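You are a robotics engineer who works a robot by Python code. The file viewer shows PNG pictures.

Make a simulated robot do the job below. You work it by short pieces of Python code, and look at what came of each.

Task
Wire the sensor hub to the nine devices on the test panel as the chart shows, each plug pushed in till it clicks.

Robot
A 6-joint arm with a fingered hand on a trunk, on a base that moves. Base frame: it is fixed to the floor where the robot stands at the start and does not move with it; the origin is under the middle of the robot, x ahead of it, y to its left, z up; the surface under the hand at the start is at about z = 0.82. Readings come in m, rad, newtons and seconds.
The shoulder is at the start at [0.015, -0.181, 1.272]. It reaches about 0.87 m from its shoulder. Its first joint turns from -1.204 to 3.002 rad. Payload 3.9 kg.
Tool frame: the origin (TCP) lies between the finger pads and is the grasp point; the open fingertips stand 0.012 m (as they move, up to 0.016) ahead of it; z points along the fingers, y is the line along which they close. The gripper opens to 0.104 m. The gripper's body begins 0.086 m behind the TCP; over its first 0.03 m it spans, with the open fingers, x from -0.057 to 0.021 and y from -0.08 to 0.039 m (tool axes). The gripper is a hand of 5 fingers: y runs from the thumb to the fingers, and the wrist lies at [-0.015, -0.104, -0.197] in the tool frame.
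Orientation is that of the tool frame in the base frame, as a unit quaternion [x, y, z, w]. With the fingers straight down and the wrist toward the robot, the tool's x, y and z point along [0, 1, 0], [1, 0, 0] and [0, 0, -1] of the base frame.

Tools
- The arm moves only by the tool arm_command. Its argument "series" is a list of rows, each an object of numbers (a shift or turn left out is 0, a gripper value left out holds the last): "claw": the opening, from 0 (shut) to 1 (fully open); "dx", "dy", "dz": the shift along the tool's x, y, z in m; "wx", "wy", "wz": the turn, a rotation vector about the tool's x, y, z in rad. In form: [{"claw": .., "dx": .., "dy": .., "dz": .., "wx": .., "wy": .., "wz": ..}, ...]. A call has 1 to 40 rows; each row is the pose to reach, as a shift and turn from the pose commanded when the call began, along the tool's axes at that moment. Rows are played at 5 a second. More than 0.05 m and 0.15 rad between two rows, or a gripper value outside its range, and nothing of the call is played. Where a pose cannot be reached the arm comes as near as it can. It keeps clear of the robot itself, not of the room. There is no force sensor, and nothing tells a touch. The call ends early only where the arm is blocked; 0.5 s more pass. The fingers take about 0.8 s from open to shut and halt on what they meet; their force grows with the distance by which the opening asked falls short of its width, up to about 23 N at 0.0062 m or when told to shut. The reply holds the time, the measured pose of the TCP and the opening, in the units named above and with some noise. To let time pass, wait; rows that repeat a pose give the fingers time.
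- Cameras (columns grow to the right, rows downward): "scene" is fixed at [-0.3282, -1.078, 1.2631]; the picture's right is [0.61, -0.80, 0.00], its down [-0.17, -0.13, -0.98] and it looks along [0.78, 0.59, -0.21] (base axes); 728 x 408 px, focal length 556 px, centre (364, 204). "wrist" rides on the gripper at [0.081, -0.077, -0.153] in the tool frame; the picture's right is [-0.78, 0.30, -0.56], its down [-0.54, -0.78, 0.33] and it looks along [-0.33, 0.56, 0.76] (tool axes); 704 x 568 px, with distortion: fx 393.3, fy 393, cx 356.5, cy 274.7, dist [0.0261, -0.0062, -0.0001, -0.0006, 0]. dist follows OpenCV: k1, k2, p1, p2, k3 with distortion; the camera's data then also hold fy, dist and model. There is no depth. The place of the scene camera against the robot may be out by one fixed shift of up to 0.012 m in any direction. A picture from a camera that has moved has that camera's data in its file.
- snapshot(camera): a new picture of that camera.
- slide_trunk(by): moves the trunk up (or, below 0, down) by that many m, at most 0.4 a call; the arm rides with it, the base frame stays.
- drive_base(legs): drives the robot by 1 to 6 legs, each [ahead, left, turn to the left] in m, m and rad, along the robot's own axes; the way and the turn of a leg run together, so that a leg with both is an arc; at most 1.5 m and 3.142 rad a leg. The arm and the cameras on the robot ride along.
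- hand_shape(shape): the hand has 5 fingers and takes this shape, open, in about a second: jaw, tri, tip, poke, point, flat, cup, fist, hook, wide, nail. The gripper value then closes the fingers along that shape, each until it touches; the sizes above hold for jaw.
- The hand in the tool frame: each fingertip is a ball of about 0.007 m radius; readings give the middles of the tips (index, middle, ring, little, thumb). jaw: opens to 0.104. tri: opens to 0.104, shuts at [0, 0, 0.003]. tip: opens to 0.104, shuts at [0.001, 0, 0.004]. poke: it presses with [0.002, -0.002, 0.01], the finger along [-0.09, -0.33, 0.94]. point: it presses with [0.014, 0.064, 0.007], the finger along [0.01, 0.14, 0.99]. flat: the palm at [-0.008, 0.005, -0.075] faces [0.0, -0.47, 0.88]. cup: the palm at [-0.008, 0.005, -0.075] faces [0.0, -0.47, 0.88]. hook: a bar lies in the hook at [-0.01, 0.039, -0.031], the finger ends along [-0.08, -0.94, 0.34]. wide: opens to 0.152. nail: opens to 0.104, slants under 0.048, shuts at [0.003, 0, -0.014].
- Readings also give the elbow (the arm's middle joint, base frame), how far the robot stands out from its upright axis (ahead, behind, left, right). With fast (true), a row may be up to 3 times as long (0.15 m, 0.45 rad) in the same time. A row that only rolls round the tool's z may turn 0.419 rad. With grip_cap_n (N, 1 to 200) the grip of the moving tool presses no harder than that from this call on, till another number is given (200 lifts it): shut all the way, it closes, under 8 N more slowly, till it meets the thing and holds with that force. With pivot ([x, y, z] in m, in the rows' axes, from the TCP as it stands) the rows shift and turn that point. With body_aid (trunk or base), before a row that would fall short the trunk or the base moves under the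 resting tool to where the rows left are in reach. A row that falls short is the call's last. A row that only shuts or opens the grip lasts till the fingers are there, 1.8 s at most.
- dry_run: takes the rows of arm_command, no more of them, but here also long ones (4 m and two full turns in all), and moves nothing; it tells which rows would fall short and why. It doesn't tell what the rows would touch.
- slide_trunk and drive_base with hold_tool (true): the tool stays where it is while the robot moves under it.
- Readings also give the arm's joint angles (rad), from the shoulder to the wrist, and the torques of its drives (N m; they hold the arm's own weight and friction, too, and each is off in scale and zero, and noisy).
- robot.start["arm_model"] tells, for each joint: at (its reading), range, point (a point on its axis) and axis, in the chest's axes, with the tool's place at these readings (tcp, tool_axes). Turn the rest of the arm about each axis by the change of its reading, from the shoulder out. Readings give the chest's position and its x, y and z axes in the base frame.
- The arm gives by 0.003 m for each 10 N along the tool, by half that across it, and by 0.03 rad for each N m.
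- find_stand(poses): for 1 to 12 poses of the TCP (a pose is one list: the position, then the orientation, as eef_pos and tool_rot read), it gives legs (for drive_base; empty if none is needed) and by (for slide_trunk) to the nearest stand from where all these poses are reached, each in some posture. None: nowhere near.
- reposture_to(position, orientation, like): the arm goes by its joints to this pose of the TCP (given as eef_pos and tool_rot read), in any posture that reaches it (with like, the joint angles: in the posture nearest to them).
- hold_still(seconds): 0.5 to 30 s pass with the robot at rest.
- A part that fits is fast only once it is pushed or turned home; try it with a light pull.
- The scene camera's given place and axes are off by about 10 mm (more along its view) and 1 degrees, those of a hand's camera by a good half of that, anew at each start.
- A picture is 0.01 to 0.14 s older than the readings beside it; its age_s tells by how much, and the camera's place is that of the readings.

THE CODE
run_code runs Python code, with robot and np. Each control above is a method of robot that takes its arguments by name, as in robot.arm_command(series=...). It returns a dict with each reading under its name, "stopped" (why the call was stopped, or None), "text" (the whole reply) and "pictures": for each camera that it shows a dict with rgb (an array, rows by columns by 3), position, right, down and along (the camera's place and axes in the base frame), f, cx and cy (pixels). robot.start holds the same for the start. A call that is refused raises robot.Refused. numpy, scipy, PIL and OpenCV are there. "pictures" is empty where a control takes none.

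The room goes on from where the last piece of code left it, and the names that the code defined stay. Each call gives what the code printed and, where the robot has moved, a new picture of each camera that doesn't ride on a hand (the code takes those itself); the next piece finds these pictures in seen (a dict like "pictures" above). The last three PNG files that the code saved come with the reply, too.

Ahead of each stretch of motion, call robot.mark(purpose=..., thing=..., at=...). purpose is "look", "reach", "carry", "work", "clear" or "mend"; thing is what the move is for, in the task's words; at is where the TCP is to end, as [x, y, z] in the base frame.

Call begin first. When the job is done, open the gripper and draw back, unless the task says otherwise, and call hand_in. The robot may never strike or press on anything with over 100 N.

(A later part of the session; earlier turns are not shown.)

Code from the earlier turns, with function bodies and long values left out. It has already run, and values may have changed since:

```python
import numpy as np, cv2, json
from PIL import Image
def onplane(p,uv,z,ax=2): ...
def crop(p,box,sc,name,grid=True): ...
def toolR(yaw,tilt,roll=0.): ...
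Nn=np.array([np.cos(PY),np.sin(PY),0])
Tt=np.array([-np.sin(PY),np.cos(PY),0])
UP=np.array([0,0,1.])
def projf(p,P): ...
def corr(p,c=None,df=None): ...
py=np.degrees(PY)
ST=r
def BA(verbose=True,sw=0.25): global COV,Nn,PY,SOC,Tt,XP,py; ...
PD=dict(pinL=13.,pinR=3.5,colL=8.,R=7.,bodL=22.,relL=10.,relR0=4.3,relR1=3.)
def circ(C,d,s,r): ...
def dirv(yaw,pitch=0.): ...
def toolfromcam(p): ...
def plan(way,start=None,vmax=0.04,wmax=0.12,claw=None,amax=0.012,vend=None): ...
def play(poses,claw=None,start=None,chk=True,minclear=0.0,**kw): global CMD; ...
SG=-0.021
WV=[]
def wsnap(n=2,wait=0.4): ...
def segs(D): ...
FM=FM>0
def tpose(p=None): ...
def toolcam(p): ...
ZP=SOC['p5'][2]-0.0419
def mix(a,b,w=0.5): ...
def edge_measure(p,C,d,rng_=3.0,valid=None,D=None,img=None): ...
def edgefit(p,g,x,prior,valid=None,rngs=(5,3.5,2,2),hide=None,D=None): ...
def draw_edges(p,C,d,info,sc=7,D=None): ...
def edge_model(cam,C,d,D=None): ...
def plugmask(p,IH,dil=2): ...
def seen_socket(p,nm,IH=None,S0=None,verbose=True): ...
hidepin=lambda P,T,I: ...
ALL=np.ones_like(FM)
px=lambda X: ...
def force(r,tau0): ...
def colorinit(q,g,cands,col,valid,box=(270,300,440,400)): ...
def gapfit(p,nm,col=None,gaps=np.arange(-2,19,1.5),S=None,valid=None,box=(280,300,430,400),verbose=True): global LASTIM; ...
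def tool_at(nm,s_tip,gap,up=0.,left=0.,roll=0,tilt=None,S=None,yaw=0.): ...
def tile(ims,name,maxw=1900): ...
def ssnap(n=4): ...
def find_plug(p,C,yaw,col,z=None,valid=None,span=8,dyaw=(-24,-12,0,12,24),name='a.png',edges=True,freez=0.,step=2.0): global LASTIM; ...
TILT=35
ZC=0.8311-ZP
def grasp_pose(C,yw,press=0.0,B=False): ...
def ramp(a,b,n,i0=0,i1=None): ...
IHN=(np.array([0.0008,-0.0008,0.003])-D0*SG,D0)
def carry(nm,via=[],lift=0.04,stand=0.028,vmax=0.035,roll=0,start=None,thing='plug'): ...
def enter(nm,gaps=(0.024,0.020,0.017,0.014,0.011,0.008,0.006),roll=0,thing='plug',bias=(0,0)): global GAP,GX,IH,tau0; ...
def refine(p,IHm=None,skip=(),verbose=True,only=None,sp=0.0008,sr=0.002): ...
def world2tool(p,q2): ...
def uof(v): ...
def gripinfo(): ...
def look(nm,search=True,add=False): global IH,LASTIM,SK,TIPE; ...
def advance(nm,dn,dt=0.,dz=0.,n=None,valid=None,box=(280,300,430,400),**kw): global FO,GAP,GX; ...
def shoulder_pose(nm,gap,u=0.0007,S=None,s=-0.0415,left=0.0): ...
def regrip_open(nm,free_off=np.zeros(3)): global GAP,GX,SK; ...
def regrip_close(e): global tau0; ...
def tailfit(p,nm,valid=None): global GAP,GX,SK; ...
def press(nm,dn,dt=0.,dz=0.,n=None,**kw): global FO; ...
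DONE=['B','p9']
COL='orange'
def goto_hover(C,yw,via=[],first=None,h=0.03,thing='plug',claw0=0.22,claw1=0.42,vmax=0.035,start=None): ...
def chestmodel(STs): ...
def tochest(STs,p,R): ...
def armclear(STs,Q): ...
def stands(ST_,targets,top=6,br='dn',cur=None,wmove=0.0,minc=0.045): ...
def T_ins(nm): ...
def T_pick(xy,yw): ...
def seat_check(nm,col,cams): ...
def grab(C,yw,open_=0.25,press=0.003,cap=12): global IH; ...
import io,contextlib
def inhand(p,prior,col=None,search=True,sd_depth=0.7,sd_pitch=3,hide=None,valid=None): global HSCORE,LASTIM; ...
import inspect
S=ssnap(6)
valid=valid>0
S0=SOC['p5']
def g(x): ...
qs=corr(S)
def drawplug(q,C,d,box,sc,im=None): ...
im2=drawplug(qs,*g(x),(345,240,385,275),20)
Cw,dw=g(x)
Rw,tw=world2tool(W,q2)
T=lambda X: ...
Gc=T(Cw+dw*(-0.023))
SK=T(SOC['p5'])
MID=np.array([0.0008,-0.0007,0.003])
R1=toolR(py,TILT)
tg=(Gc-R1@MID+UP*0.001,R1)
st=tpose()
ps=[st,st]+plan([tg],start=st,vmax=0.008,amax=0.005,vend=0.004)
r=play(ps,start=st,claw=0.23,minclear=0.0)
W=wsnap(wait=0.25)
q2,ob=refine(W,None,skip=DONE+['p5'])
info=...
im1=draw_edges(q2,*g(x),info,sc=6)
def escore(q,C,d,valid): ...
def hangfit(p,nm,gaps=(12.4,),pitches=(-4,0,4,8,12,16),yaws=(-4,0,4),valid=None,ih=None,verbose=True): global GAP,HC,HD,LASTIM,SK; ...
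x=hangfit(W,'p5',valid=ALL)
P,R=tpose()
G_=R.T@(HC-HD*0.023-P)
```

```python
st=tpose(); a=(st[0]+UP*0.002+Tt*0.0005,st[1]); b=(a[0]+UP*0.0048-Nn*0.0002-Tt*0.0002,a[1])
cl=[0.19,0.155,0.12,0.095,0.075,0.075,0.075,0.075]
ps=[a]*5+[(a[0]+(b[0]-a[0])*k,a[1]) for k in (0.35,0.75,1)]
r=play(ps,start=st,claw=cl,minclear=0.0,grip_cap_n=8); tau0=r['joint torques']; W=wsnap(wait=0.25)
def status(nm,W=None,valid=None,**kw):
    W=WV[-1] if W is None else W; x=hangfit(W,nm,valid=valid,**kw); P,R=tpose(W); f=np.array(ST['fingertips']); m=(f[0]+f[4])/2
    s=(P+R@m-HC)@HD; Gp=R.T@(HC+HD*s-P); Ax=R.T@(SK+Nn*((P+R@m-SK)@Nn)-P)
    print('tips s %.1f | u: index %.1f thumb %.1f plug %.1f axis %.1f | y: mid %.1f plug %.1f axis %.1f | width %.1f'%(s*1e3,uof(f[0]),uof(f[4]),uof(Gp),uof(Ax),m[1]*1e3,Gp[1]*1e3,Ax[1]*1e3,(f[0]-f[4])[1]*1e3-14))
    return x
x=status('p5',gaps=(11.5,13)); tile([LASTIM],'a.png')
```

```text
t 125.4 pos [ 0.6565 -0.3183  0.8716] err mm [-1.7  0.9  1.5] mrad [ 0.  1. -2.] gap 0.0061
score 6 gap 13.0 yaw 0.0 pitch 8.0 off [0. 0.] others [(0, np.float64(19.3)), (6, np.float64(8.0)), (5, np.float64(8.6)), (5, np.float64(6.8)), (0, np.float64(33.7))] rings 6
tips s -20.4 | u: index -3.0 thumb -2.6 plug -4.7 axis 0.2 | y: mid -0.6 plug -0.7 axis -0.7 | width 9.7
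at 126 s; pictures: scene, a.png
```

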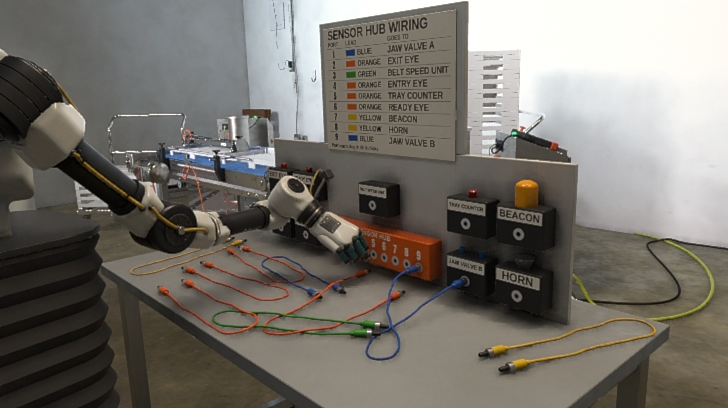

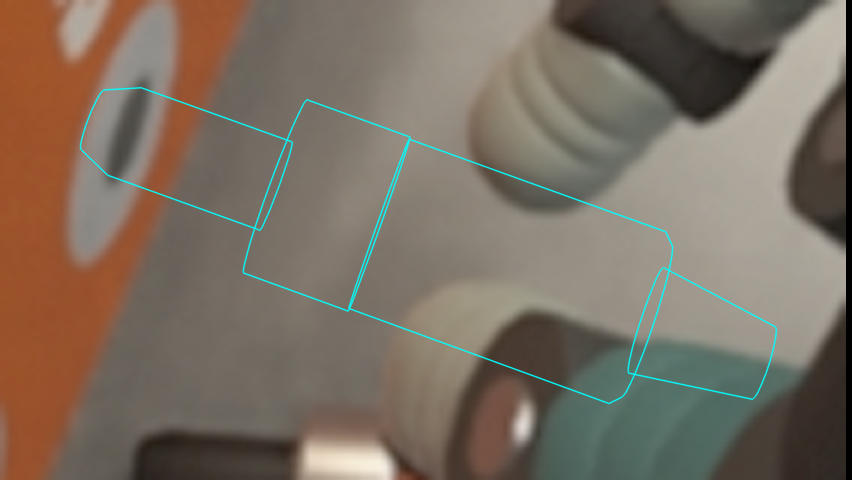

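```python
for i,p in enumerate(WV):
    s=p.get('st')
    if s is None: continue
    f=np.array(s['fingertips'])*1e3
    print(i,'t %.1f gap %.1f'%(s['time_s'],s['finger_gap']*1e3),'pos',np.round(s['eef_pos'],3),'idx',f[0].round(1),'th',f[4].round(1),'u %.1f %.1f w %.1f'%(uof(f[0])/1e3,uof(f[4])/1e3,np.linalg.norm(f[0]-f[4])))
W=wsnap(); Image.fromarray(W['rgb']).save('a.png')
```

```text
0 t 9.5 gap 30.7 pos [ 0.537 -0.624  0.832] idx [-0.3 22.2  3.6] th [ -0.1 -24.8   3.5] u -3.1 -2.9 w 47.0
1 t 11.2 gap 6.7 pos [ 0.537 -0.624  0.834] idx [1.2 9.6 4. ] th [  0.1 -10.8   3. ] u -2.6 -2.4 w 20.5
2 t 13.1 gap 28.8 pos [ 0.537 -0.623  0.833] idx [ 0.1 21.7  3.6] th [  1.2 -21.6   3.5] u -2.9 -2.2 w 43.3
3 t 13.8 gap 14.0 pos [ 0.537 -0.623  0.833] idx [ 0.2 14.8  4.7] th [  0.5 -15.1   3.5] u -3.7 -2.6 w 29.9
4 t 14.6 gap 9.6 pos [ 0.536 -0.624  0.831] idx [1.3 9.9 4.2] th [  1.2 -13.2   3.9] u -2.7 -2.5 w 23.1
5 t 16.8 gap 9.5 pos [ 0.581 -0.58   0.876] idx [ 1.  11.7  4.3] th [  0.8 -12.5   2.8] u -2.9 -1.8 w 24.2
6 t 17.9 gap 10.0 pos [ 0.6   -0.583  0.873] idx [ 0.4 11.6  4.9] th [  2.1 -12.3   3.4] u -3.8 -1.6 w 24.0
7 t 19.4 gap 9.6 pos [ 0.61  -0.586  0.874] idx [ 0.4 11.6  4.9] th [  0.8 -12.7   2.8] u -3.8 -1.8 w 24.4
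8 t 20.3 gap 8.9 pos [ 0.618 -0.586  0.875] idx [ 0.1 10.5  4.6] th [  0.5 -12.2   2.9] u -3.7 -2.1 w 22.8
9 t 21.5 gap 5.9 pos [ 0.629 -0.59   0.882] idx [2.2 4.2 2.1] th [-1.2 -7.   1.1] u -0.5 -1.6 w 11.7
10 t 22.9 gap 28.9 pos [ 0.615 -0.586  0.874] idx [-0.6 20.1  4.2] th [  0.5 -21.5   2.6] u -3.8 -1.8 w 41.6
11 t 24.7 gap 15.7 pos [ 0.615 -0.585  0.872] idx [ 0.3 12.3  3.1] th [  0.9 -11.7   1.8] u -2.4 -1.0 w 24.0
12 t 25.6 gap 15.7 pos [ 0.617 -0.585  0.871] idx [ 0.3 12.3  3.1] th [ -1.4 -11.9   1.2] u -2.4 -1.8 w 24.3
13 t 26.3 gap 15.5 pos [ 0.619 -0.588  0.872] idx [ 0.3 12.3  3.1] th [ -2.2 -12.    0.8] u -2.4 -1.9 w 24.5
14 t 27.2 gap 15.2 pos [ 0.615 -0.586  0.871] idx [ 0.3 12.3  3.1] th [  1.2 -11.1   1.9] u -2.4 -0.9 w 23.4
15 t 28.1 gap 15.1 pos [ 0.609 -0.584  0.872] idx [ 1.5 10.6  2.4] th [ -0.4 -12.5   2.1] u -1.1 -1.9 w 23.2
16 t 29.9 gap 13.8 pos [ 0.621 -0.588  0.873] idx [ 2.1 10.8  3.1] th [ -7.7 -10.8   1. ] u -1.3 -5.2 w 23.8
17 t 32.3 gap 12.8 pos [ 0.622 -0.585  0.874] idx [ 1.5 12.4  2.9] th [ -7.  -11.4   1.6] u -1.5 -5.3 w 25.3
18 t 34.0 gap 25.5 pos [ 0.592 -0.578  0.872] idx [ 0.1 19.7  4.1] th [ -0.5 -20.1   3.2] u -3.3 -2.9 w 39.8
19 t 35.1 gap 2.5 pos [ 0.595 -0.578  0.874] idx [1.1 9.5 3.9] th [ 0.  -9.9  2.4] u -2.6 -2.0 w 19.5
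20 t 36.0 gap 1.4 pos [ 0.598 -0.582  0.875] idx [1.2 5.  3.8] th [-1.1 -8.8  2. ] u -2.4 -2.3 w 14.1
21 t 37.0 gap 2.1 pos [ 0.599 -0.584  0.876] idx [2.1 4.7 3.8] th [ -2.1 -10.    2. ] u -1.9 -2.8 w 15.4
22 t 37.8 gap 2.1 pos [ 0.603 -0.586  0.879] idx [1.9 2.6 2.9] th [-4.6 -8.7  1.6] u -1.3 -3.9 w 13.1
23 t 40.6 gap 2.4 pos [ 0.593 -0.582  0.87 ] idx [1.2 8.9 3.9] th [-0.2 -8.9  3.3] u -2.5 -2.8 w 17.9
24 t 42.3 gap 2.2 pos [ 0.599 -0.584  0.87 ] idx [1.3 8.8 4.2] th [-3.9 -9.   2.7] u -2.7 -4.4 w 18.6
25 t 46.6 gap 2.3 pos [ 0.6   -0.585  0.87 ] idx [1.3 8.8 4.2] th [-3.9 -9.   2.7] u -2.7 -4.4 w 18.6
26 t 52.3 gap 2.9 pos [ 0.601 -0.584  0.87 ] idx [1.3 8.8 4.2] th [-3.9 -9.   2.7] u -2.7 -4.4 w 18.6
27 t 56.9 gap 2.5 pos [ 0.609 -0.584  0.869] idx [ 0.8 10.8  4.1] th [-9.7 -9.2  1.3] u -2.9 -6.6 w 22.8
28 t 61.0 gap 1.3 pos [ 0.597 -0.581  0.871] idx [2.3 7.8 4. ] th [-0.1 -8.6  2.8] u -2.0 -2.4 w 16.6
29 t 62.3 gap 0.2 pos [ 0.602 -0.583  0.871] idx [1.5 7.9 4.3] th [-3.  -8.1  3.2] u -2.7 -4.3 w 16.7
30 t 63.2 gap 0.2 pos [ 0.606 -0.583  0.871] idx [1.  9.1 3.5] th [-2.9 -7.7  3.2] u -2.3 -4.3 w 17.2
31 t 64.5 gap 0.1 pos [ 0.602 -0.58   0.869] idx [2.2 8.4 5.3] th [ 1.4 -7.2  2.7] u -3.1 -1.4 w 15.8
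32 t 67.4 gap 42.8 pos [ 0.547 -0.678  0.861] idx [-0.2 29.2  4.3] th [ -0.2 -30.4   3.3] u -3.6 -2.8 w 59.6
33 t 69.7 gap 18.8 pos [ 0.543 -0.68   0.83 ] idx [ 2.4 11.   3.8] th [  2.4 -12.6   2.4] u -1.7 -0.6 w 23.6
34 t 73.2 gap 13.6 pos [ 0.614 -0.456  0.873] idx [ 2.  11.   3.2] th [  1.1 -12.7   1.2] u -1.5 -0.4 w 23.8
35 t 75.1 gap 0.0 pos [ 0.636 -0.461  0.873] idx [1.2 6.8 5.3] th [ 0.  -6.8  3.5] u -3.7 -2.9 w 13.8
36 t 77.2 gap 41.9 pos [ 0.621 -0.468  0.866] idx [ 0.2 28.6  5.6] th [ -0.4 -30.1   3.1] u -4.5 -2.8 w 58.8
37 t 79.9 gap 13.6 pos [ 0.622 -0.47   0.832] idx [ 1.2 11.8  3. ] th [  2.5 -12.7   3. ] u -1.8 -1.0 w 24.5
38 t 82.8 gap 12.2 pos [ 0.622 -0.457  0.874] idx [ 1.1 11.7  3.4] th [  0.9 -12.8   2.4] u -2.2 -1.4 w 24.5
39 t 84.4 gap 10.3 pos [ 0.632 -0.46   0.877] idx [ 1.1 11.7  3.4] th [  0.9 -12.8   2.4] u -2.2 -1.4 w 24.5
40 t 86.7 gap 12.0 pos [ 0.636 -0.461  0.876] idx [ 1.7 12.1  2.3] th [  1.4 -12.6   2.3] u -0.9 -1.1 w 24.7
41 t 89.8 gap 23.6 pos [ 0.612 -0.455  0.871] idx [ 0.3 16.6  4.2] th [  0.1 -19.4   2.9] u -3.3 -2.3 w 36.0
42 t 92.6 gap 2.5 pos [ 0.621 -0.46   0.87 ] idx [1.3 8.  3.6] th [-4.4 -9.6  1.8] u -2.2 -4.0 w 18.6
43 t 96.0 gap 1.1 pos [ 0.614 -0.457  0.871] idx [1.4 8.8 4.4] th [ 0.3 -8.3  2.9] u -2.8 -2.2 w 17.2
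44 t 97.5 gap 1.3 pos [ 0.62 -0.46  0.87] idx [0.5 9.7 3.5] th [-4.1 -7.1  2.2] u -2.6 -4.2 w 17.5
45 t 98.5 gap 2.3 pos [ 0.626 -0.457  0.871] idx [ 1.3 10.8  5. ] th [-4.9 -5.8  2.3] u -3.4 -4.7 w 17.9
46 t 99.5 gap 2.4 pos [ 0.626 -0.457  0.87 ] idx [ 1.3 10.8  5. ] th [-4.9 -5.8  2.3] u -3.4 -4.7 w 17.9
47 t 100.1 gap 2.4 pos [ 0.626 -0.457  0.87 ] idx [ 1.3 10.8  5. ] th [-5.6 -6.2  2.2] u -3.4 -5.0 w 18.6
48 t 100.6 gap 2.3 pos [ 0.627 -0.456  0.869] idx [ 1.2 11.7  5.1] th [-4.5 -4.9  2.1] u -3.5 -4.3 w 17.8
49 t 101.2 gap 2.4 pos [ 0.628 -0.458  0.869] idx [ 1.1 10.7  4.5] th [-5.1 -5.2  1.3] u -3.1 -4.0 w 17.4
50 t 101.7 gap 2.3 pos [ 0.628 -0.458  0.869] idx [ 1.1 10.7  4.5] th [-5.5 -5.3  2. ] u -3.1 -4.8 w 17.5
51 t 102.8 gap 1.7 pos [ 0.633 -0.457  0.862] idx [2.2 7.2 3.9] th [-2.7  0.9  0.9] u -1.9 -2.3 w 8.5
52 t 104.0 gap 21.1 pos [ 0.622 -0.457  0.87 ] idx [-0.2 17.3  3.7] th [  0.1 -18.5   2.3] u -3.1 -1.8 w 35.8
53 t 106.2 gap 0.0 pos [ 0.626 -0.46   0.866] idx [5.  6.  4.9] th [-1.5 -6.8  1.6] u -1.1 -2.2 w 14.7
54 t 107.5 gap 0.0 pos [ 0.619 -0.457  0.867] idx [6.2 4.6 5. ] th [ 0.5 -6.   3.2] u -0.5 -2.3 w 12.2
55 t 108.5 gap 25.7 pos [ 0.62  -0.456  0.87 ] idx [-0.9 20.2  3.4] th [ -0.5 -19.5   3.1] u -3.3 -2.8 w 39.7
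56 t 110.4 gap 23.4 pos [ 0.622 -0.457  0.978] idx [-0.8 17.3  3.7] th [ -0.5 -19.5   3.1] u -3.5 -2.8 w 36.8
57 t 111.9 gap 41.8 pos [ 0.578 -0.4    0.866] idx [-0.5 29.2  4.4] th [ -0.4 -30.1   3.2] u -3.9 -2.9 w 59.3
58 t 114.5 gap 18.9 pos [ 0.576 -0.399  0.832] idx [ 1.1 11.1  3.2] th [  2.1 -12.9   0.3] u -2.0 1.0 w 24.2
59 t 115.6 gap 15.1 pos [ 0.577 -0.399  0.832] idx [ 1.  11.7  4.3] th [  0.6 -13.1   1.6] u -2.9 -1.0 w 24.9
60 t 117.7 gap 15.1 pos [ 0.645 -0.314  0.875] idx [ 1.  11.7  4.3] th [  0.6 -13.1   1.6] u -2.9 -1.0 w 24.9
61 t 117.7 gap 15.1 pos [ 0.645 -0.314  0.875] idx [ 1.  11.7  4.3] th [  0.6 -13.1   1.6] u -2.9 -1.0 w 24.9
62 t 117.7 gap 15.1 pos [ 0.645 -0.314  0.875] idx [ 1.  11.7  4.3] th [  0.6 -13.1   1.6] u -2.9 -1.0 w 24.9
63 t 119.2 gap 15.1 pos [ 0.655 -0.32   0.874] idx [ 1.2 11.8  2.2] th [  0.6 -14.2   1.1] u -1.1 -0.6 w 26.0
64 t 120.2 gap 12.5 pos [ 0.661 -0.318  0.876] idx [3.  6.3 1.9] th [ 3.  -8.3  1.2] u 0.2 0.7 w 14.6
65 t 120.2 gap 12.5 pos [ 0.661 -0.318  0.876] idx [3.  6.3 1.9] th [ 3.  -8.3  1.2] u 0.2 0.7 w 14.6
66 t 122.5 gap 24.6 pos [ 0.657 -0.319  0.866] idx [ 0.1 19.4  4.5] th [  0.2 -19.4   3.8] u -3.6 -3.0 w 38.8
67 t 125.4 gap 6.1 pos [ 0.656 -0.318  0.872] idx [ 1.2 11.3  4.5] th [  0.2 -12.4   3.3] u -3.0 -2.6 w 23.8
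at 126 s; pictures: a.png
```

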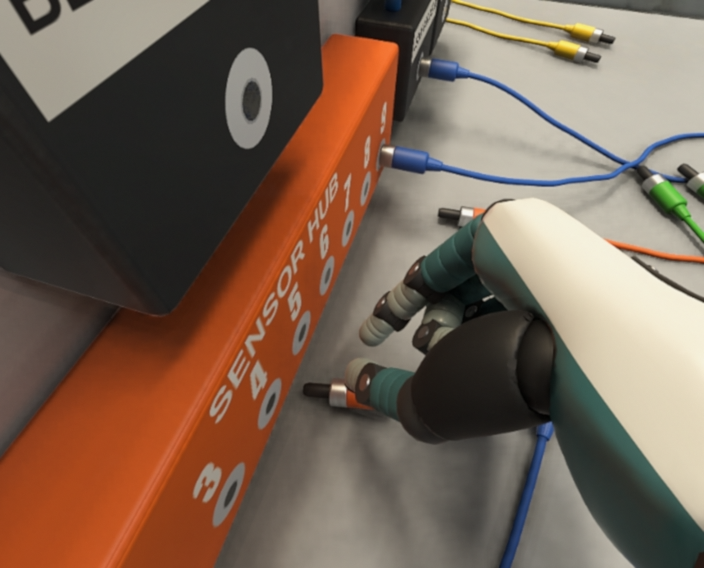

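```python
def tipsim(i,box=(310,290,420,410),sc=5):
    p=WV[i]; q=toolcam(p); im=crop(p,box,sc,None,grid=False); f=np.array(p['st']['fingertips'])
    for k in (0,4):
        uv=projf(q,f[k]); rr=393*0.007/np.linalg.norm(f[k]-q['position'])
        cv2.circle(im,tuple(np.round((uv-box[:2]+.5)*sc).astype(int)),int(rr*sc),(0,255,255),1,cv2.LINE_AA)
    cv2.putText(im,'%d t%.1f g%.1f'%(i,p['st']['time_s'],p['st']['finger_gap']*1e3),(5,18),0,0.6,(255,255,0),2)
    return (255*(im/255.)**0.75).astype(np.uint8)
tile([tipsim(i,sc=4) for i in (58,59,60,63)],'a.png'); tile([tipsim(i,sc=4) for i in (64,66,67,35)],'b.png'); tile([tipsim(i,sc=4) for i in (37,38,39,40)],'c.png')
```

```text
at 126 s; pictures: a.png, b.png, c.png
```

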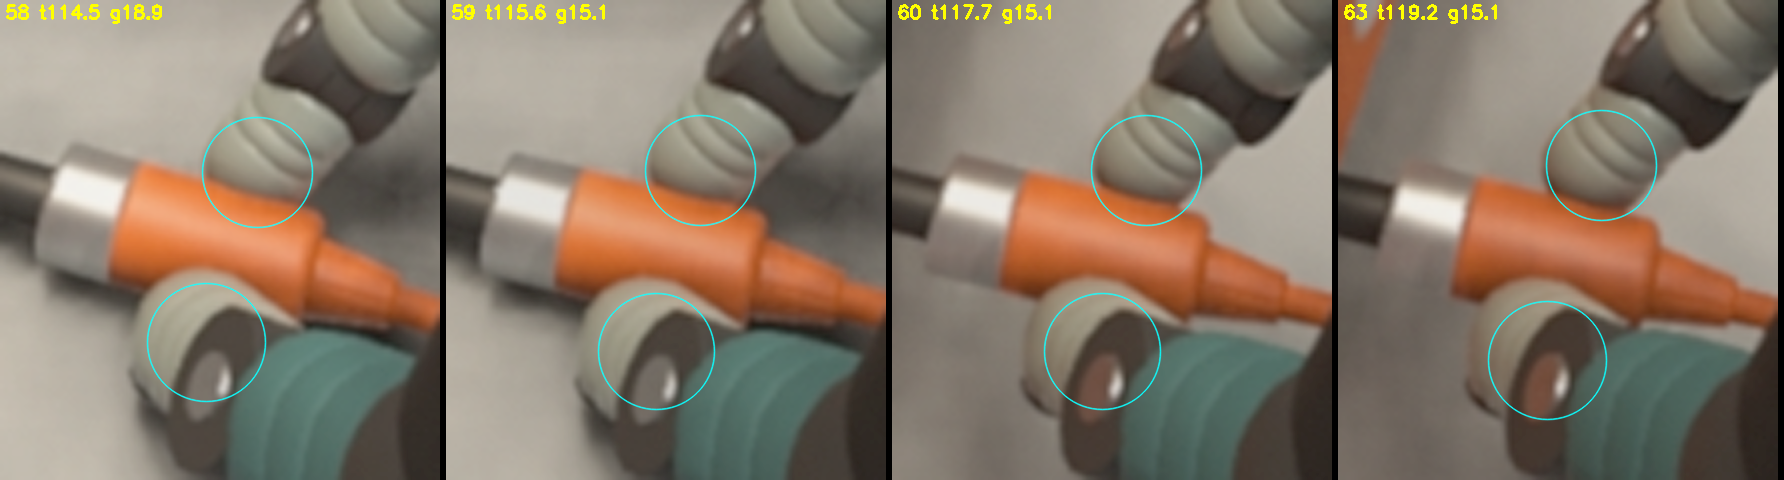

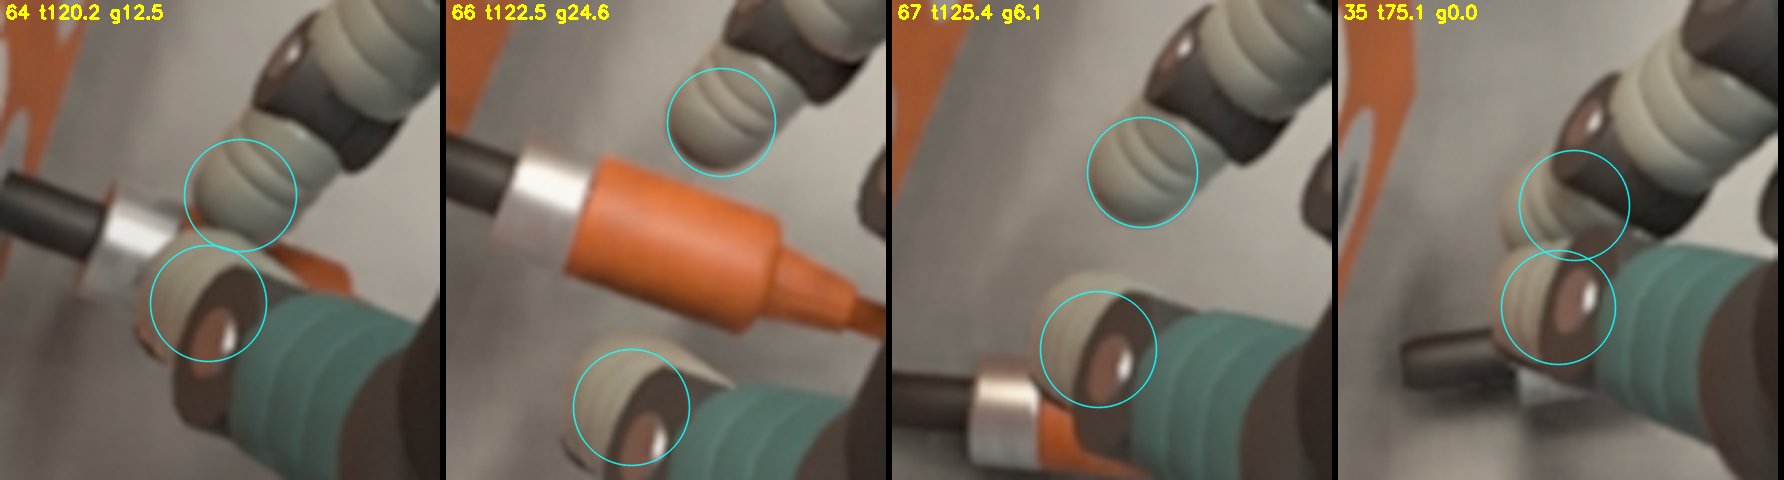

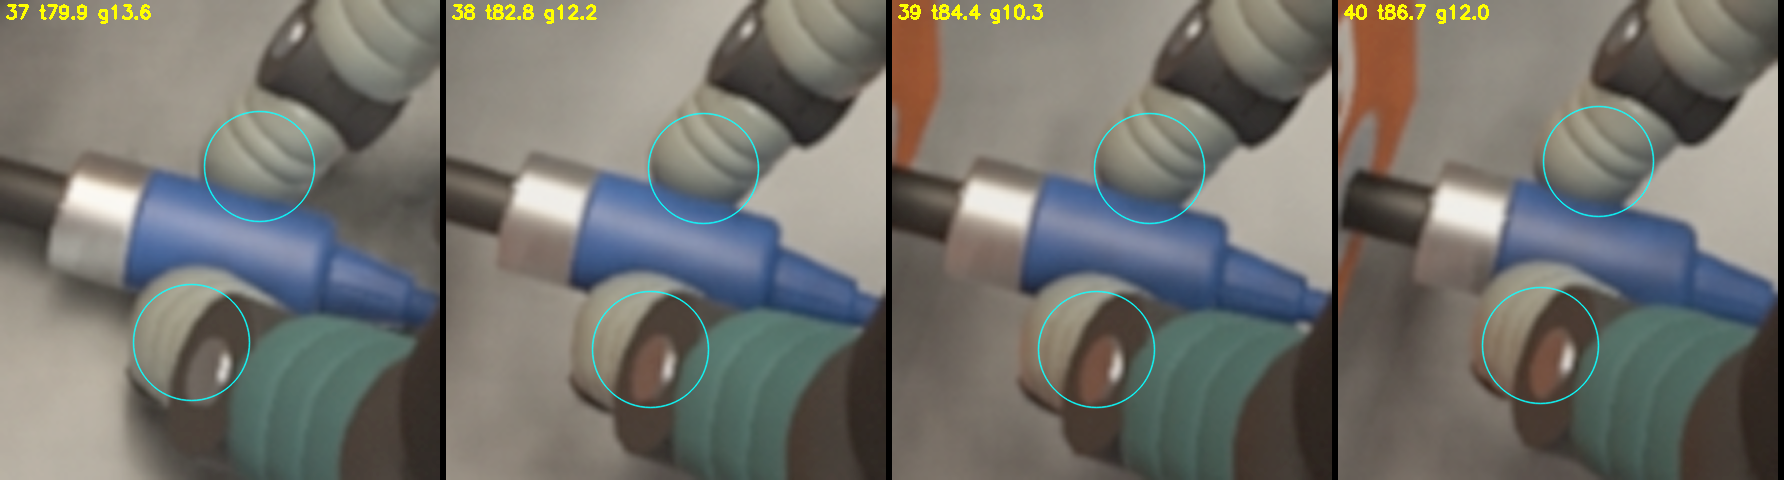

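```python
keepD=list(DONE)
def hist(i,nm,col):
    global COL,DONE
    COL=col; p=WV[i]; x=hangfit(p,nm,gaps=np.arange(0,16,2.),pitches=(-5,0,5),yaws=(-4,0,4),verbose=False); P,R=toolfromcam(p)
    G_=R.T@(HC+HD*SG-P); B_=np.array([Nn,Tt,UP])
    print(i,'t %.1f'%p['st']['time_s'],'gap %.1f yaw %.1f pitch %.1f'%tuple(x[:3]),'hand-socket',(B_@(P-SK)*1e3).round(1),'grip pt s %.1f u %.1f y %.1f'%((G_@IHN[1])*1e3,uof(G_),G_[1]*1e3))
    return LASTIM
DONE=[]
ims=[hist(i,'B','blue') for i in (8,9,10,11,12,13,14,15,16,17,18)]
DONE=['B']
ims2=[hist(i,'p9','blue') for i in (40,41,42,43,44)]
DONE=keepD
ims3=[hist(i,'p5','orange') for i in (63,)]
COL='orange'
tile([cv2.resize(i,None,fx=.5,fy=.5) for i in ims[:4]],'a.png');tile([cv2.resize(i,None,fx=.5,fy=.5) for i in ims2[:3]+ims3],'b.png')
for i in (58,59,60,63,37,38,39):
    COL='orange' if i>50 else 'blue'
    ih=inhand(WV[i],IHN,search=True,sd_depth=5,sd_pitch=15); G_=ih[0]+ih[1]*SG; print(i,'u %.1f'%uof(G_))
COL='orange'
```

```text
8 t 20.3 gap 6.8 yaw 2.5 pitch 1.2 hand-socket [-27.4  -1.    3.2] grip pt s -0.3 u -3.8 y -0.1
9 t 21.5 gap 21.7 yaw -23.6 pitch -41.5 hand-socket [-16.1  -2.4  10.6] grip pt s -13.0 u 18.8 y -15.8
10 t 22.9 gap 6.6 yaw 0.4 pitch 1.3 hand-socket [-29.5  -1.6   2. ] grip pt s 1.9 u -2.6 y -1.4
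11 t 24.7 gap 7.0 yaw -0.0 pitch -0.1 hand-socket [-29.3   0.2  -0.5] grip pt s 1.4 u 0.6 y -0.3
12 t 25.6 gap 6.4 yaw 2.6 pitch 1.5 hand-socket [-27.   -1.1  -0.5] grip pt s -0.4 u -0.2 y 0.2
13 t 26.3 gap 6.2 yaw 3.0 pitch 1.7 hand-socket [-24.7  -1.3   0.2] grip pt s -2.4 u -1.1 y 0.3
14 t 27.2 gap 6.9 yaw -1.1 pitch -0.1 hand-socket [-28.2   0.5  -0.4] grip pt s 0.4 u 0.3 y -0.4
15 t 28.1 gap 13.3 yaw -0.2 pitch 1.1 hand-socket [-34.4  -1.   -0.6] grip pt s 0.2 u -0.1 y -0.4
16 t 29.9 gap 8.7 yaw 6.3 pitch 2.8 hand-socket [-22.   -2.2   2. ] grip pt s -7.3 u -3.8 y 1.5
17 t 32.3 gap 7.9 yaw 2.2 pitch 5.6 hand-socket [-22.3  -0.2   1.2] grip pt s -6.3 u -4.3 y 1.3
18 t 34.0 gap 9.1 yaw -0.4 pitch 0.1 hand-socket [-53.7   1.    0.6] grip pt s 23.6 u 0.2 y 0.7
40 t 86.7 gap 10.3 yaw 2.8 pitch 2.9 hand-socket [-30.3  -0.9   3.1] grip pt s -0.7 u -4.8 y 0.9
41 t 89.8 gap 11.1 yaw 0.3 pitch -0.7 hand-socket [-55.    0.1  -1.2] grip pt s 22.8 u 2.5 y -0.5
42 t 92.6 gap 10.0 yaw 1.2 pitch 4.9 hand-socket [-46.6  -2.3  -0.8] grip pt s 15.7 u -1.1 y -2.3
43 t 96.0 gap 10.5 yaw 0.7 pitch -0.1 hand-socket [-53.5  -1.   -2.6] grip pt s 21.8 u 3.7 y -1.4
44 t 97.5 gap 8.3 yaw 2.3 pitch 0.7 hand-socket [-45.9  -1.3  -2.6] grip pt s 16.5 u 3.1 y -0.8
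63 t 119.2 gap 12.3 yaw 1.8 pitch 2.9 hand-socket [-36.6  -1.5   2.3] grip pt s 3.6 u -3.9 y -0.5
in hand: score 58 grip pt [ 2.7 -1.   2. ] yaw 0.5 pitch -0.1
58 u -0.1
in hand: score 59 grip pt [ 1.8 -0.4  4.1] yaw 3.2 pitch 0.8
59 u -2.3
in hand: score 62 grip pt [ 1.8 -0.7  4.3] yaw 3.9 pitch 2.7
60 u -2.5
in hand: score 53 grip pt [ 0.2 -0.6  4.9] yaw 1.9 pitch -2.4
63 u -3.9
in hand: score 60 grip pt [ 0.7 -0.3  2.4] yaw 1.7 pitch 0.4
37 u -1.5
in hand: score 64 grip pt [-0.  -0.   3.7] yaw 1.9 pitch 2.6
38 u -3.0
in hand: score 57 grip pt [-0.5 -0.3  2.8] yaw 0.1 pitch -5.1
39 u -2.5
at 126 s; pictures: a.png, b.png
```

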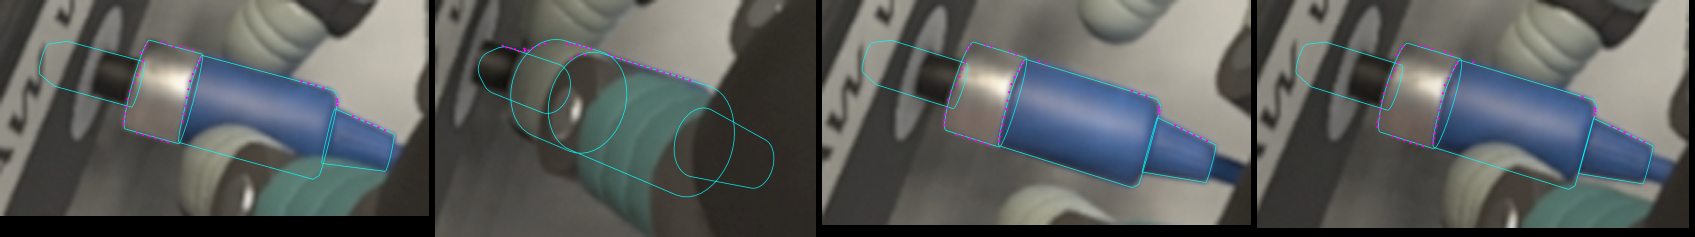

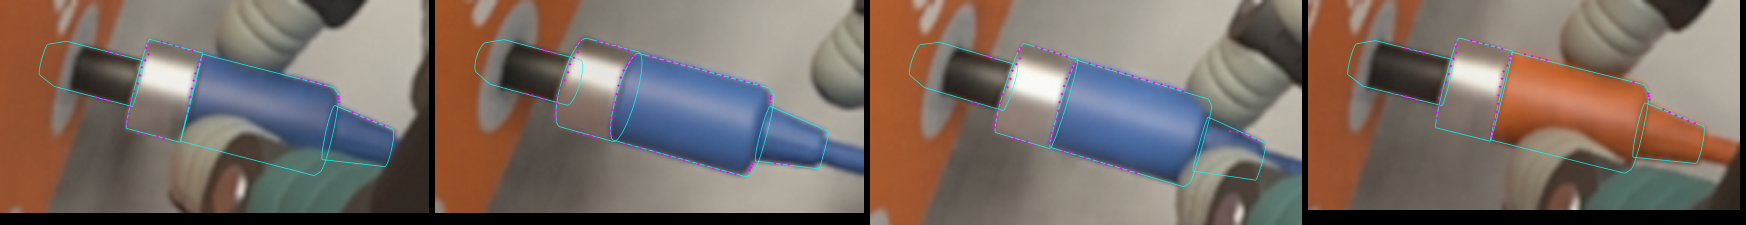

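```python
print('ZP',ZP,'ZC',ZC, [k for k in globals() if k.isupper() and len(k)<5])
for i in (0,1,3,4,5,6,7,33,34,37,38,39,58,59,60):
    COL='orange' if i>50 else 'blue'; p=WV[i]; P,R=toolfromcam(p); buf=io.StringIO()
    with contextlib.redirect_stdout(buf): ih=inhand(p,IHN,search=True,sd_depth=5,sd_pitch=1.5)
    G_=ih[0]+ih[1]*SG; f=np.array(p['st']['fingertips']); 
    print(i,'tcp z %.4f'%P[2],'tilt %.1f'%np.degrees(np.arccos(-R[2,2])),'plug z %.4f'%(P+R@G_)[2],'u %.1f y %.1f s %.1f'%(uof(G_),G_[1]*1e3,G_@IHN[1]*1e3),'yaw %.1f'%np.degrees(-ih[1][1]),'tips u %.1f %.1f'%(uof(f[0]),uof(f[4])),'score %.0f'%HSCORE)
COL='orange'
tile([tipsim(i,sc=4) for i in (1,3,4,5)],'a.png'); tile([tipsim(i,sc=4) for i in (7,8,33,34)],'b.png')
```

```text
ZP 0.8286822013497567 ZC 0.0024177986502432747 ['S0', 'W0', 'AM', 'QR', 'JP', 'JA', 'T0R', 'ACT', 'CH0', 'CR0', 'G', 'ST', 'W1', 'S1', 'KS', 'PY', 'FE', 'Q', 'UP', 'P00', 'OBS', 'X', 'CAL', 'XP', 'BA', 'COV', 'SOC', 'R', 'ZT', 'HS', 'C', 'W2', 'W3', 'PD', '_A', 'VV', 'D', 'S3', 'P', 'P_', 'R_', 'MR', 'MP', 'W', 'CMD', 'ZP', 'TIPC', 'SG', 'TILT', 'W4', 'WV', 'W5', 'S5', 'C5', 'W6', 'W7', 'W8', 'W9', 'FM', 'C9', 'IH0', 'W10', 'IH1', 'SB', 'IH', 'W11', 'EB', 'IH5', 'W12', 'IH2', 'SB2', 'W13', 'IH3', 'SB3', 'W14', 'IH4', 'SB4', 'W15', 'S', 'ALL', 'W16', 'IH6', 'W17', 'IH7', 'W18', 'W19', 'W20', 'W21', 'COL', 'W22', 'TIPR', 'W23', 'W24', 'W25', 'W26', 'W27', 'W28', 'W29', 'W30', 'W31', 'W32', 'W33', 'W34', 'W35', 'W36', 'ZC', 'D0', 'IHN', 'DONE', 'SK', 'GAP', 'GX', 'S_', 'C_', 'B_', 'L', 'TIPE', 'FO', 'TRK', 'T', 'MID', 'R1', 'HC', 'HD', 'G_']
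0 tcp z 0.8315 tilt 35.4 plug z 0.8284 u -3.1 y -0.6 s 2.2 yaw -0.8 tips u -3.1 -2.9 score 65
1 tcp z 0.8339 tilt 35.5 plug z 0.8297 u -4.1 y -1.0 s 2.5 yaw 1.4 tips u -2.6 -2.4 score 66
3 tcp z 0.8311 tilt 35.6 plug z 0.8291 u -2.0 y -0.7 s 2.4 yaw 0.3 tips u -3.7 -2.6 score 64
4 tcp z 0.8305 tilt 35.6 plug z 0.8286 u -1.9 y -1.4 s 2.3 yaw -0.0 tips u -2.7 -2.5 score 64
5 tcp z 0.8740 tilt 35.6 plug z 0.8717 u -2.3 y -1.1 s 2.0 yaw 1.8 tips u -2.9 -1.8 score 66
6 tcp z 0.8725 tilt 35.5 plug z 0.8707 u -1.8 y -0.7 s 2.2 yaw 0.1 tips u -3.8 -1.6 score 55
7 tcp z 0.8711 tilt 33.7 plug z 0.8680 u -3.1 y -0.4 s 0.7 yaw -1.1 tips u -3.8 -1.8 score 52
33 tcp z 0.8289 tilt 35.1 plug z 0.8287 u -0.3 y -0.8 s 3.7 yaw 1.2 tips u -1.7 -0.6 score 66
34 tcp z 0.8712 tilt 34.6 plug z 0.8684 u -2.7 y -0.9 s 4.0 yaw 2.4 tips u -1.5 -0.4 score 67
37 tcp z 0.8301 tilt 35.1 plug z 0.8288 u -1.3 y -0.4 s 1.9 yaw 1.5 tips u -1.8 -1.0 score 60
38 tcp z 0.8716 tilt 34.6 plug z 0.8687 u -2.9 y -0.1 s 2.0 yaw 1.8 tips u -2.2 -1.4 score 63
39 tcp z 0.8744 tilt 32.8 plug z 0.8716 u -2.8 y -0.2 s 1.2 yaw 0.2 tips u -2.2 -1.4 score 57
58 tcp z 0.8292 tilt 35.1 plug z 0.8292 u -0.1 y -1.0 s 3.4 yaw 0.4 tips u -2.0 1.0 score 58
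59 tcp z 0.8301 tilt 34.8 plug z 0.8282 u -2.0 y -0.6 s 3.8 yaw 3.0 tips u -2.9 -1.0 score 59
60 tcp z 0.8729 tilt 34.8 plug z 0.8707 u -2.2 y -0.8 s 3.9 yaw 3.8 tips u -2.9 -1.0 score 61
at 126 s; pictures: a.png, b.png
```

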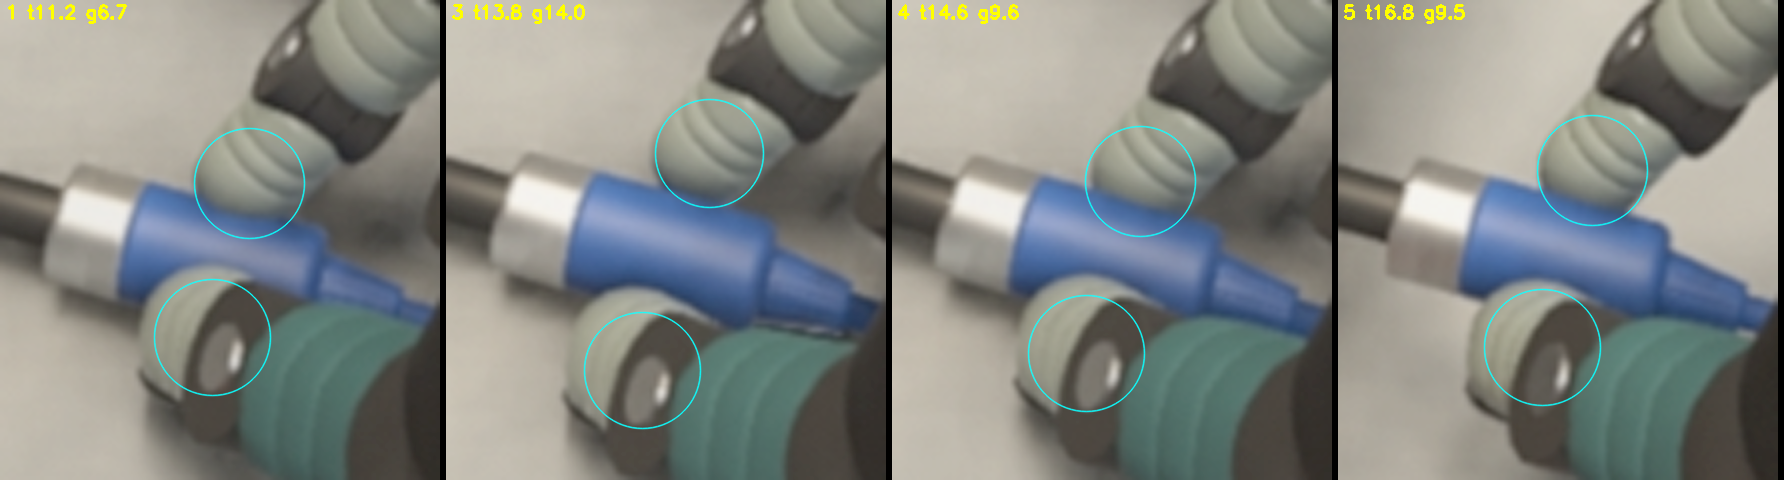

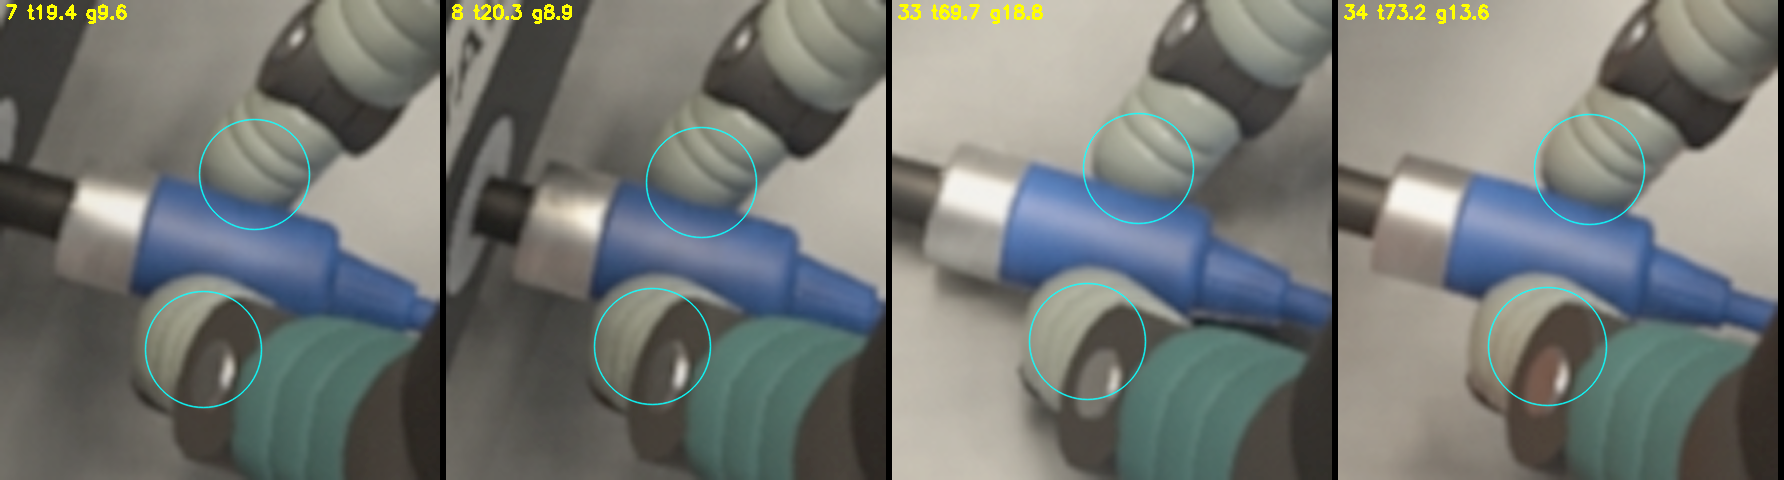

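```python
import linecache
ks=sorted([k for k in linecache.cache if k.startswith('code')],key=lambda k:int(k[4:]) if k[4:].isdigit() else 0); print(len(ks))
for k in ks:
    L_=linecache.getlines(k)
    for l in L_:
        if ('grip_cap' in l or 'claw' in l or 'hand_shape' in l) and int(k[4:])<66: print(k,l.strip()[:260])
```

```text
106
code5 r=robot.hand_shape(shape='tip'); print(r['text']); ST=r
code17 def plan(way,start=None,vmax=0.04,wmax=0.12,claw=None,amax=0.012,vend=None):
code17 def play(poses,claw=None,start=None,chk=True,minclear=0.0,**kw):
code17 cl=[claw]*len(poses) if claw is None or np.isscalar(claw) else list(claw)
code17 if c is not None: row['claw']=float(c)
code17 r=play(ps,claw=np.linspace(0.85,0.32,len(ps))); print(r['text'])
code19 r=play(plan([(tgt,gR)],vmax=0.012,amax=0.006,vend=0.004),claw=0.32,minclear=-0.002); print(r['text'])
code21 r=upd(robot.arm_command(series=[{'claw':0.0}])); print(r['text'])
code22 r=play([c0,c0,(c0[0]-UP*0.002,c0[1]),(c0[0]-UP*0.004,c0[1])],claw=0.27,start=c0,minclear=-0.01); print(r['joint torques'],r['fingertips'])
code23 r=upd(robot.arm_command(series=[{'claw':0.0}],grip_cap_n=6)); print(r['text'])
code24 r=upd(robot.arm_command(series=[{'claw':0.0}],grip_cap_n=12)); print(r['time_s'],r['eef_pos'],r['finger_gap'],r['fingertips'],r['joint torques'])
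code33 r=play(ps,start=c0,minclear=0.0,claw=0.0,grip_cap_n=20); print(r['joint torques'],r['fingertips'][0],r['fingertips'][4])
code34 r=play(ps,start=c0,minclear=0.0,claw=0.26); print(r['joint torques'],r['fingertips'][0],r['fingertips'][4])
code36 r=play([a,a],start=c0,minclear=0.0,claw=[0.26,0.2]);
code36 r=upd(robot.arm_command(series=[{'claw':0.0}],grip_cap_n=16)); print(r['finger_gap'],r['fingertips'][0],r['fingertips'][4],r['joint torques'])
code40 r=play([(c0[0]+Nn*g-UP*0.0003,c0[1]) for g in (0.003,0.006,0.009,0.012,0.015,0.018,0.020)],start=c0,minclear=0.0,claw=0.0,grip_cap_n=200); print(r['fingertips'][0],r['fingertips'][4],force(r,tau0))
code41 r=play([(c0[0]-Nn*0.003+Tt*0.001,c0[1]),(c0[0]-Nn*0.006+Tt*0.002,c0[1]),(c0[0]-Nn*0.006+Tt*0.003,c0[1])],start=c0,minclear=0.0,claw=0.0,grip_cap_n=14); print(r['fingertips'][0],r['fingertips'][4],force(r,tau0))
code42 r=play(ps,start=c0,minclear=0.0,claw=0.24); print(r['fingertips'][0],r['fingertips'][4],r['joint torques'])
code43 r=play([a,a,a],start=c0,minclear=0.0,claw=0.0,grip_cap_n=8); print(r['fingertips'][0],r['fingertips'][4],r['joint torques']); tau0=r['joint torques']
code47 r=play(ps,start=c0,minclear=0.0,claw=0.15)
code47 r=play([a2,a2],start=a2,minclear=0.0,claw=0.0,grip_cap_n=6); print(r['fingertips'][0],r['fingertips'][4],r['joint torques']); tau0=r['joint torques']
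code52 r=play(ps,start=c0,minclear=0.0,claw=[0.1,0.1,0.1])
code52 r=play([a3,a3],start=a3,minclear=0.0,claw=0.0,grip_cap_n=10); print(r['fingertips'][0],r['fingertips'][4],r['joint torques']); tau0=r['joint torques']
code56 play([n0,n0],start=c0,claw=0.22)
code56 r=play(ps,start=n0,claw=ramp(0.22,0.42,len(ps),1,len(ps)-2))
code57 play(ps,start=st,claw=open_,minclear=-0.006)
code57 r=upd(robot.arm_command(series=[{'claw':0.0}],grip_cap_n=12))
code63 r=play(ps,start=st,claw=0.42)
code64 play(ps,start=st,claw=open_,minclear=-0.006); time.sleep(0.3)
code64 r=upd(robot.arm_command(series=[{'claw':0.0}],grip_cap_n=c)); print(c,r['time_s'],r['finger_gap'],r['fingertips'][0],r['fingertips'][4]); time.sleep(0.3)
at 126 s; pictures: none, as the robot has not moved
```

```python
COL='orange'; W=WV[-1]; q=corr(W); C0=onplane(q,(332,394),ZP) if True else None; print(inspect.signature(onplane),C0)
vm=np.ones((568,704),np.uint8); cv2.fillPoly(vm,[np.array([(342,375),(350,355),(420,355),(420,430),(385,420),(356,404)])],0)
C,yw=find_plug(W,C0,-14,'orange',valid=vm>0,span=6,name=None); tile([LASTIM,crop(ssnap(),(300,230,410,310),8,None)],'a.png')
print((C-SOC['p5'])@Nn,(C-SOC['p5'])@Tt)
```

```text
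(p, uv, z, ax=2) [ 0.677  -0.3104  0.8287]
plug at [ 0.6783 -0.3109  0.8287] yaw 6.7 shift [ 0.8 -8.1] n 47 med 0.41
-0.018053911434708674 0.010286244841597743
at 126 s; pictures: a.png
```

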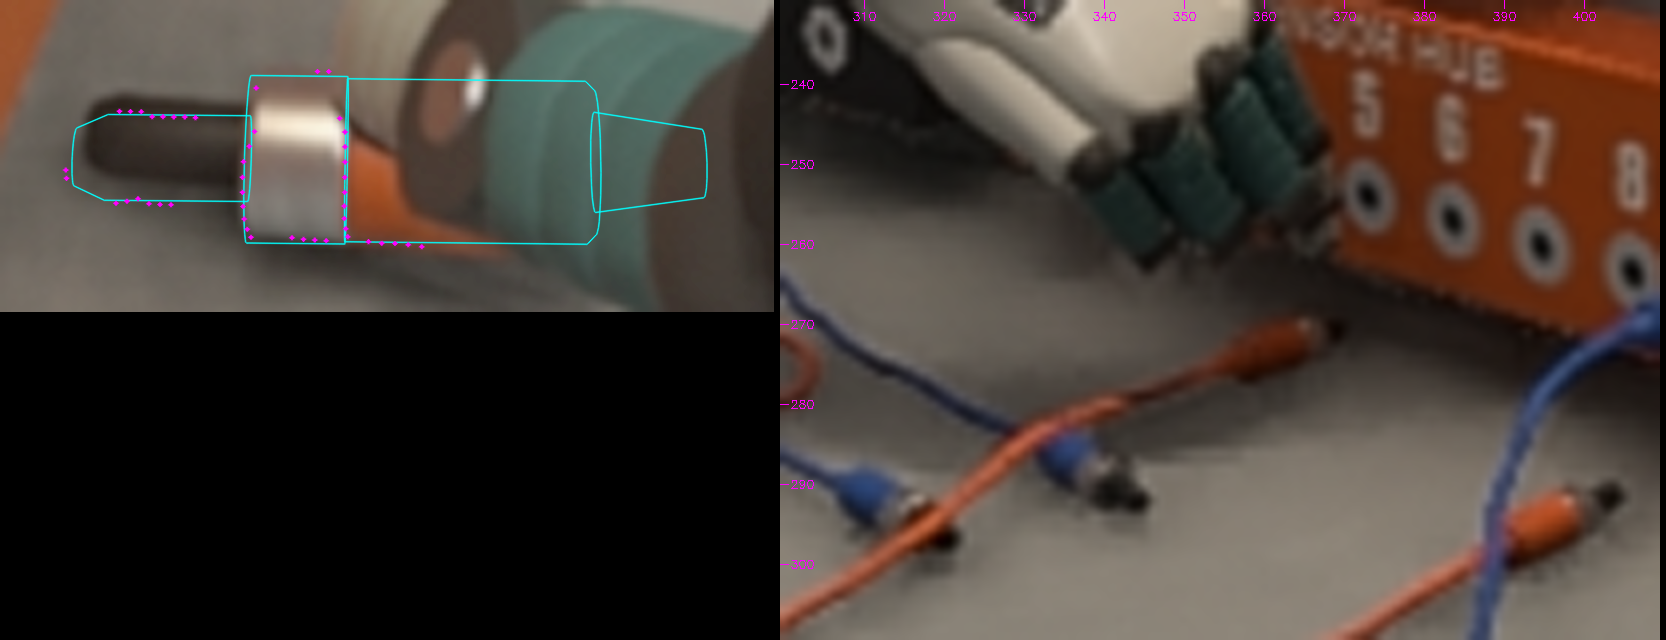

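```python
C=np.array([0.6775,-0.3122,ZP]); yw=0.
gp,gR=grasp_pose(C,yw); robot.mark(purpose='mend',thing='orange plug that fell below port 5',at=gp.tolist())
st=tpose(); ps=plan([(gp+UP*0.018,gR)],start=st,vmax=0.014,amax=0.007,vend=0.005)
r=play(ps,start=st,claw=ramp(0.15,0.3,len(ps),0,len(ps)-1),grip_cap_n=12); W=wsnap()
C,yw=find_plug(W,C,yw,COL,span=4,freez=1.,valid=None,name=None); tile([LASTIM,crop(W,(250,270,470,440),4,None)],'a.png'); print(tpose()[0])
```

```text
t 126.8 pos [ 0.6525 -0.3118  0.8501] err mm [-1.6  0.9  1. ] mrad [ 5. -0. -3.] gap 0.0308
plug at [ 0.6776 -0.31    0.8321] yaw 0.0 shift [ 0.2  2.1  5.8 -6.5] n 111 med 0.15
[ 0.6553 -0.3112  0.8498]
at 127 s; pictures: scene, a.png
```

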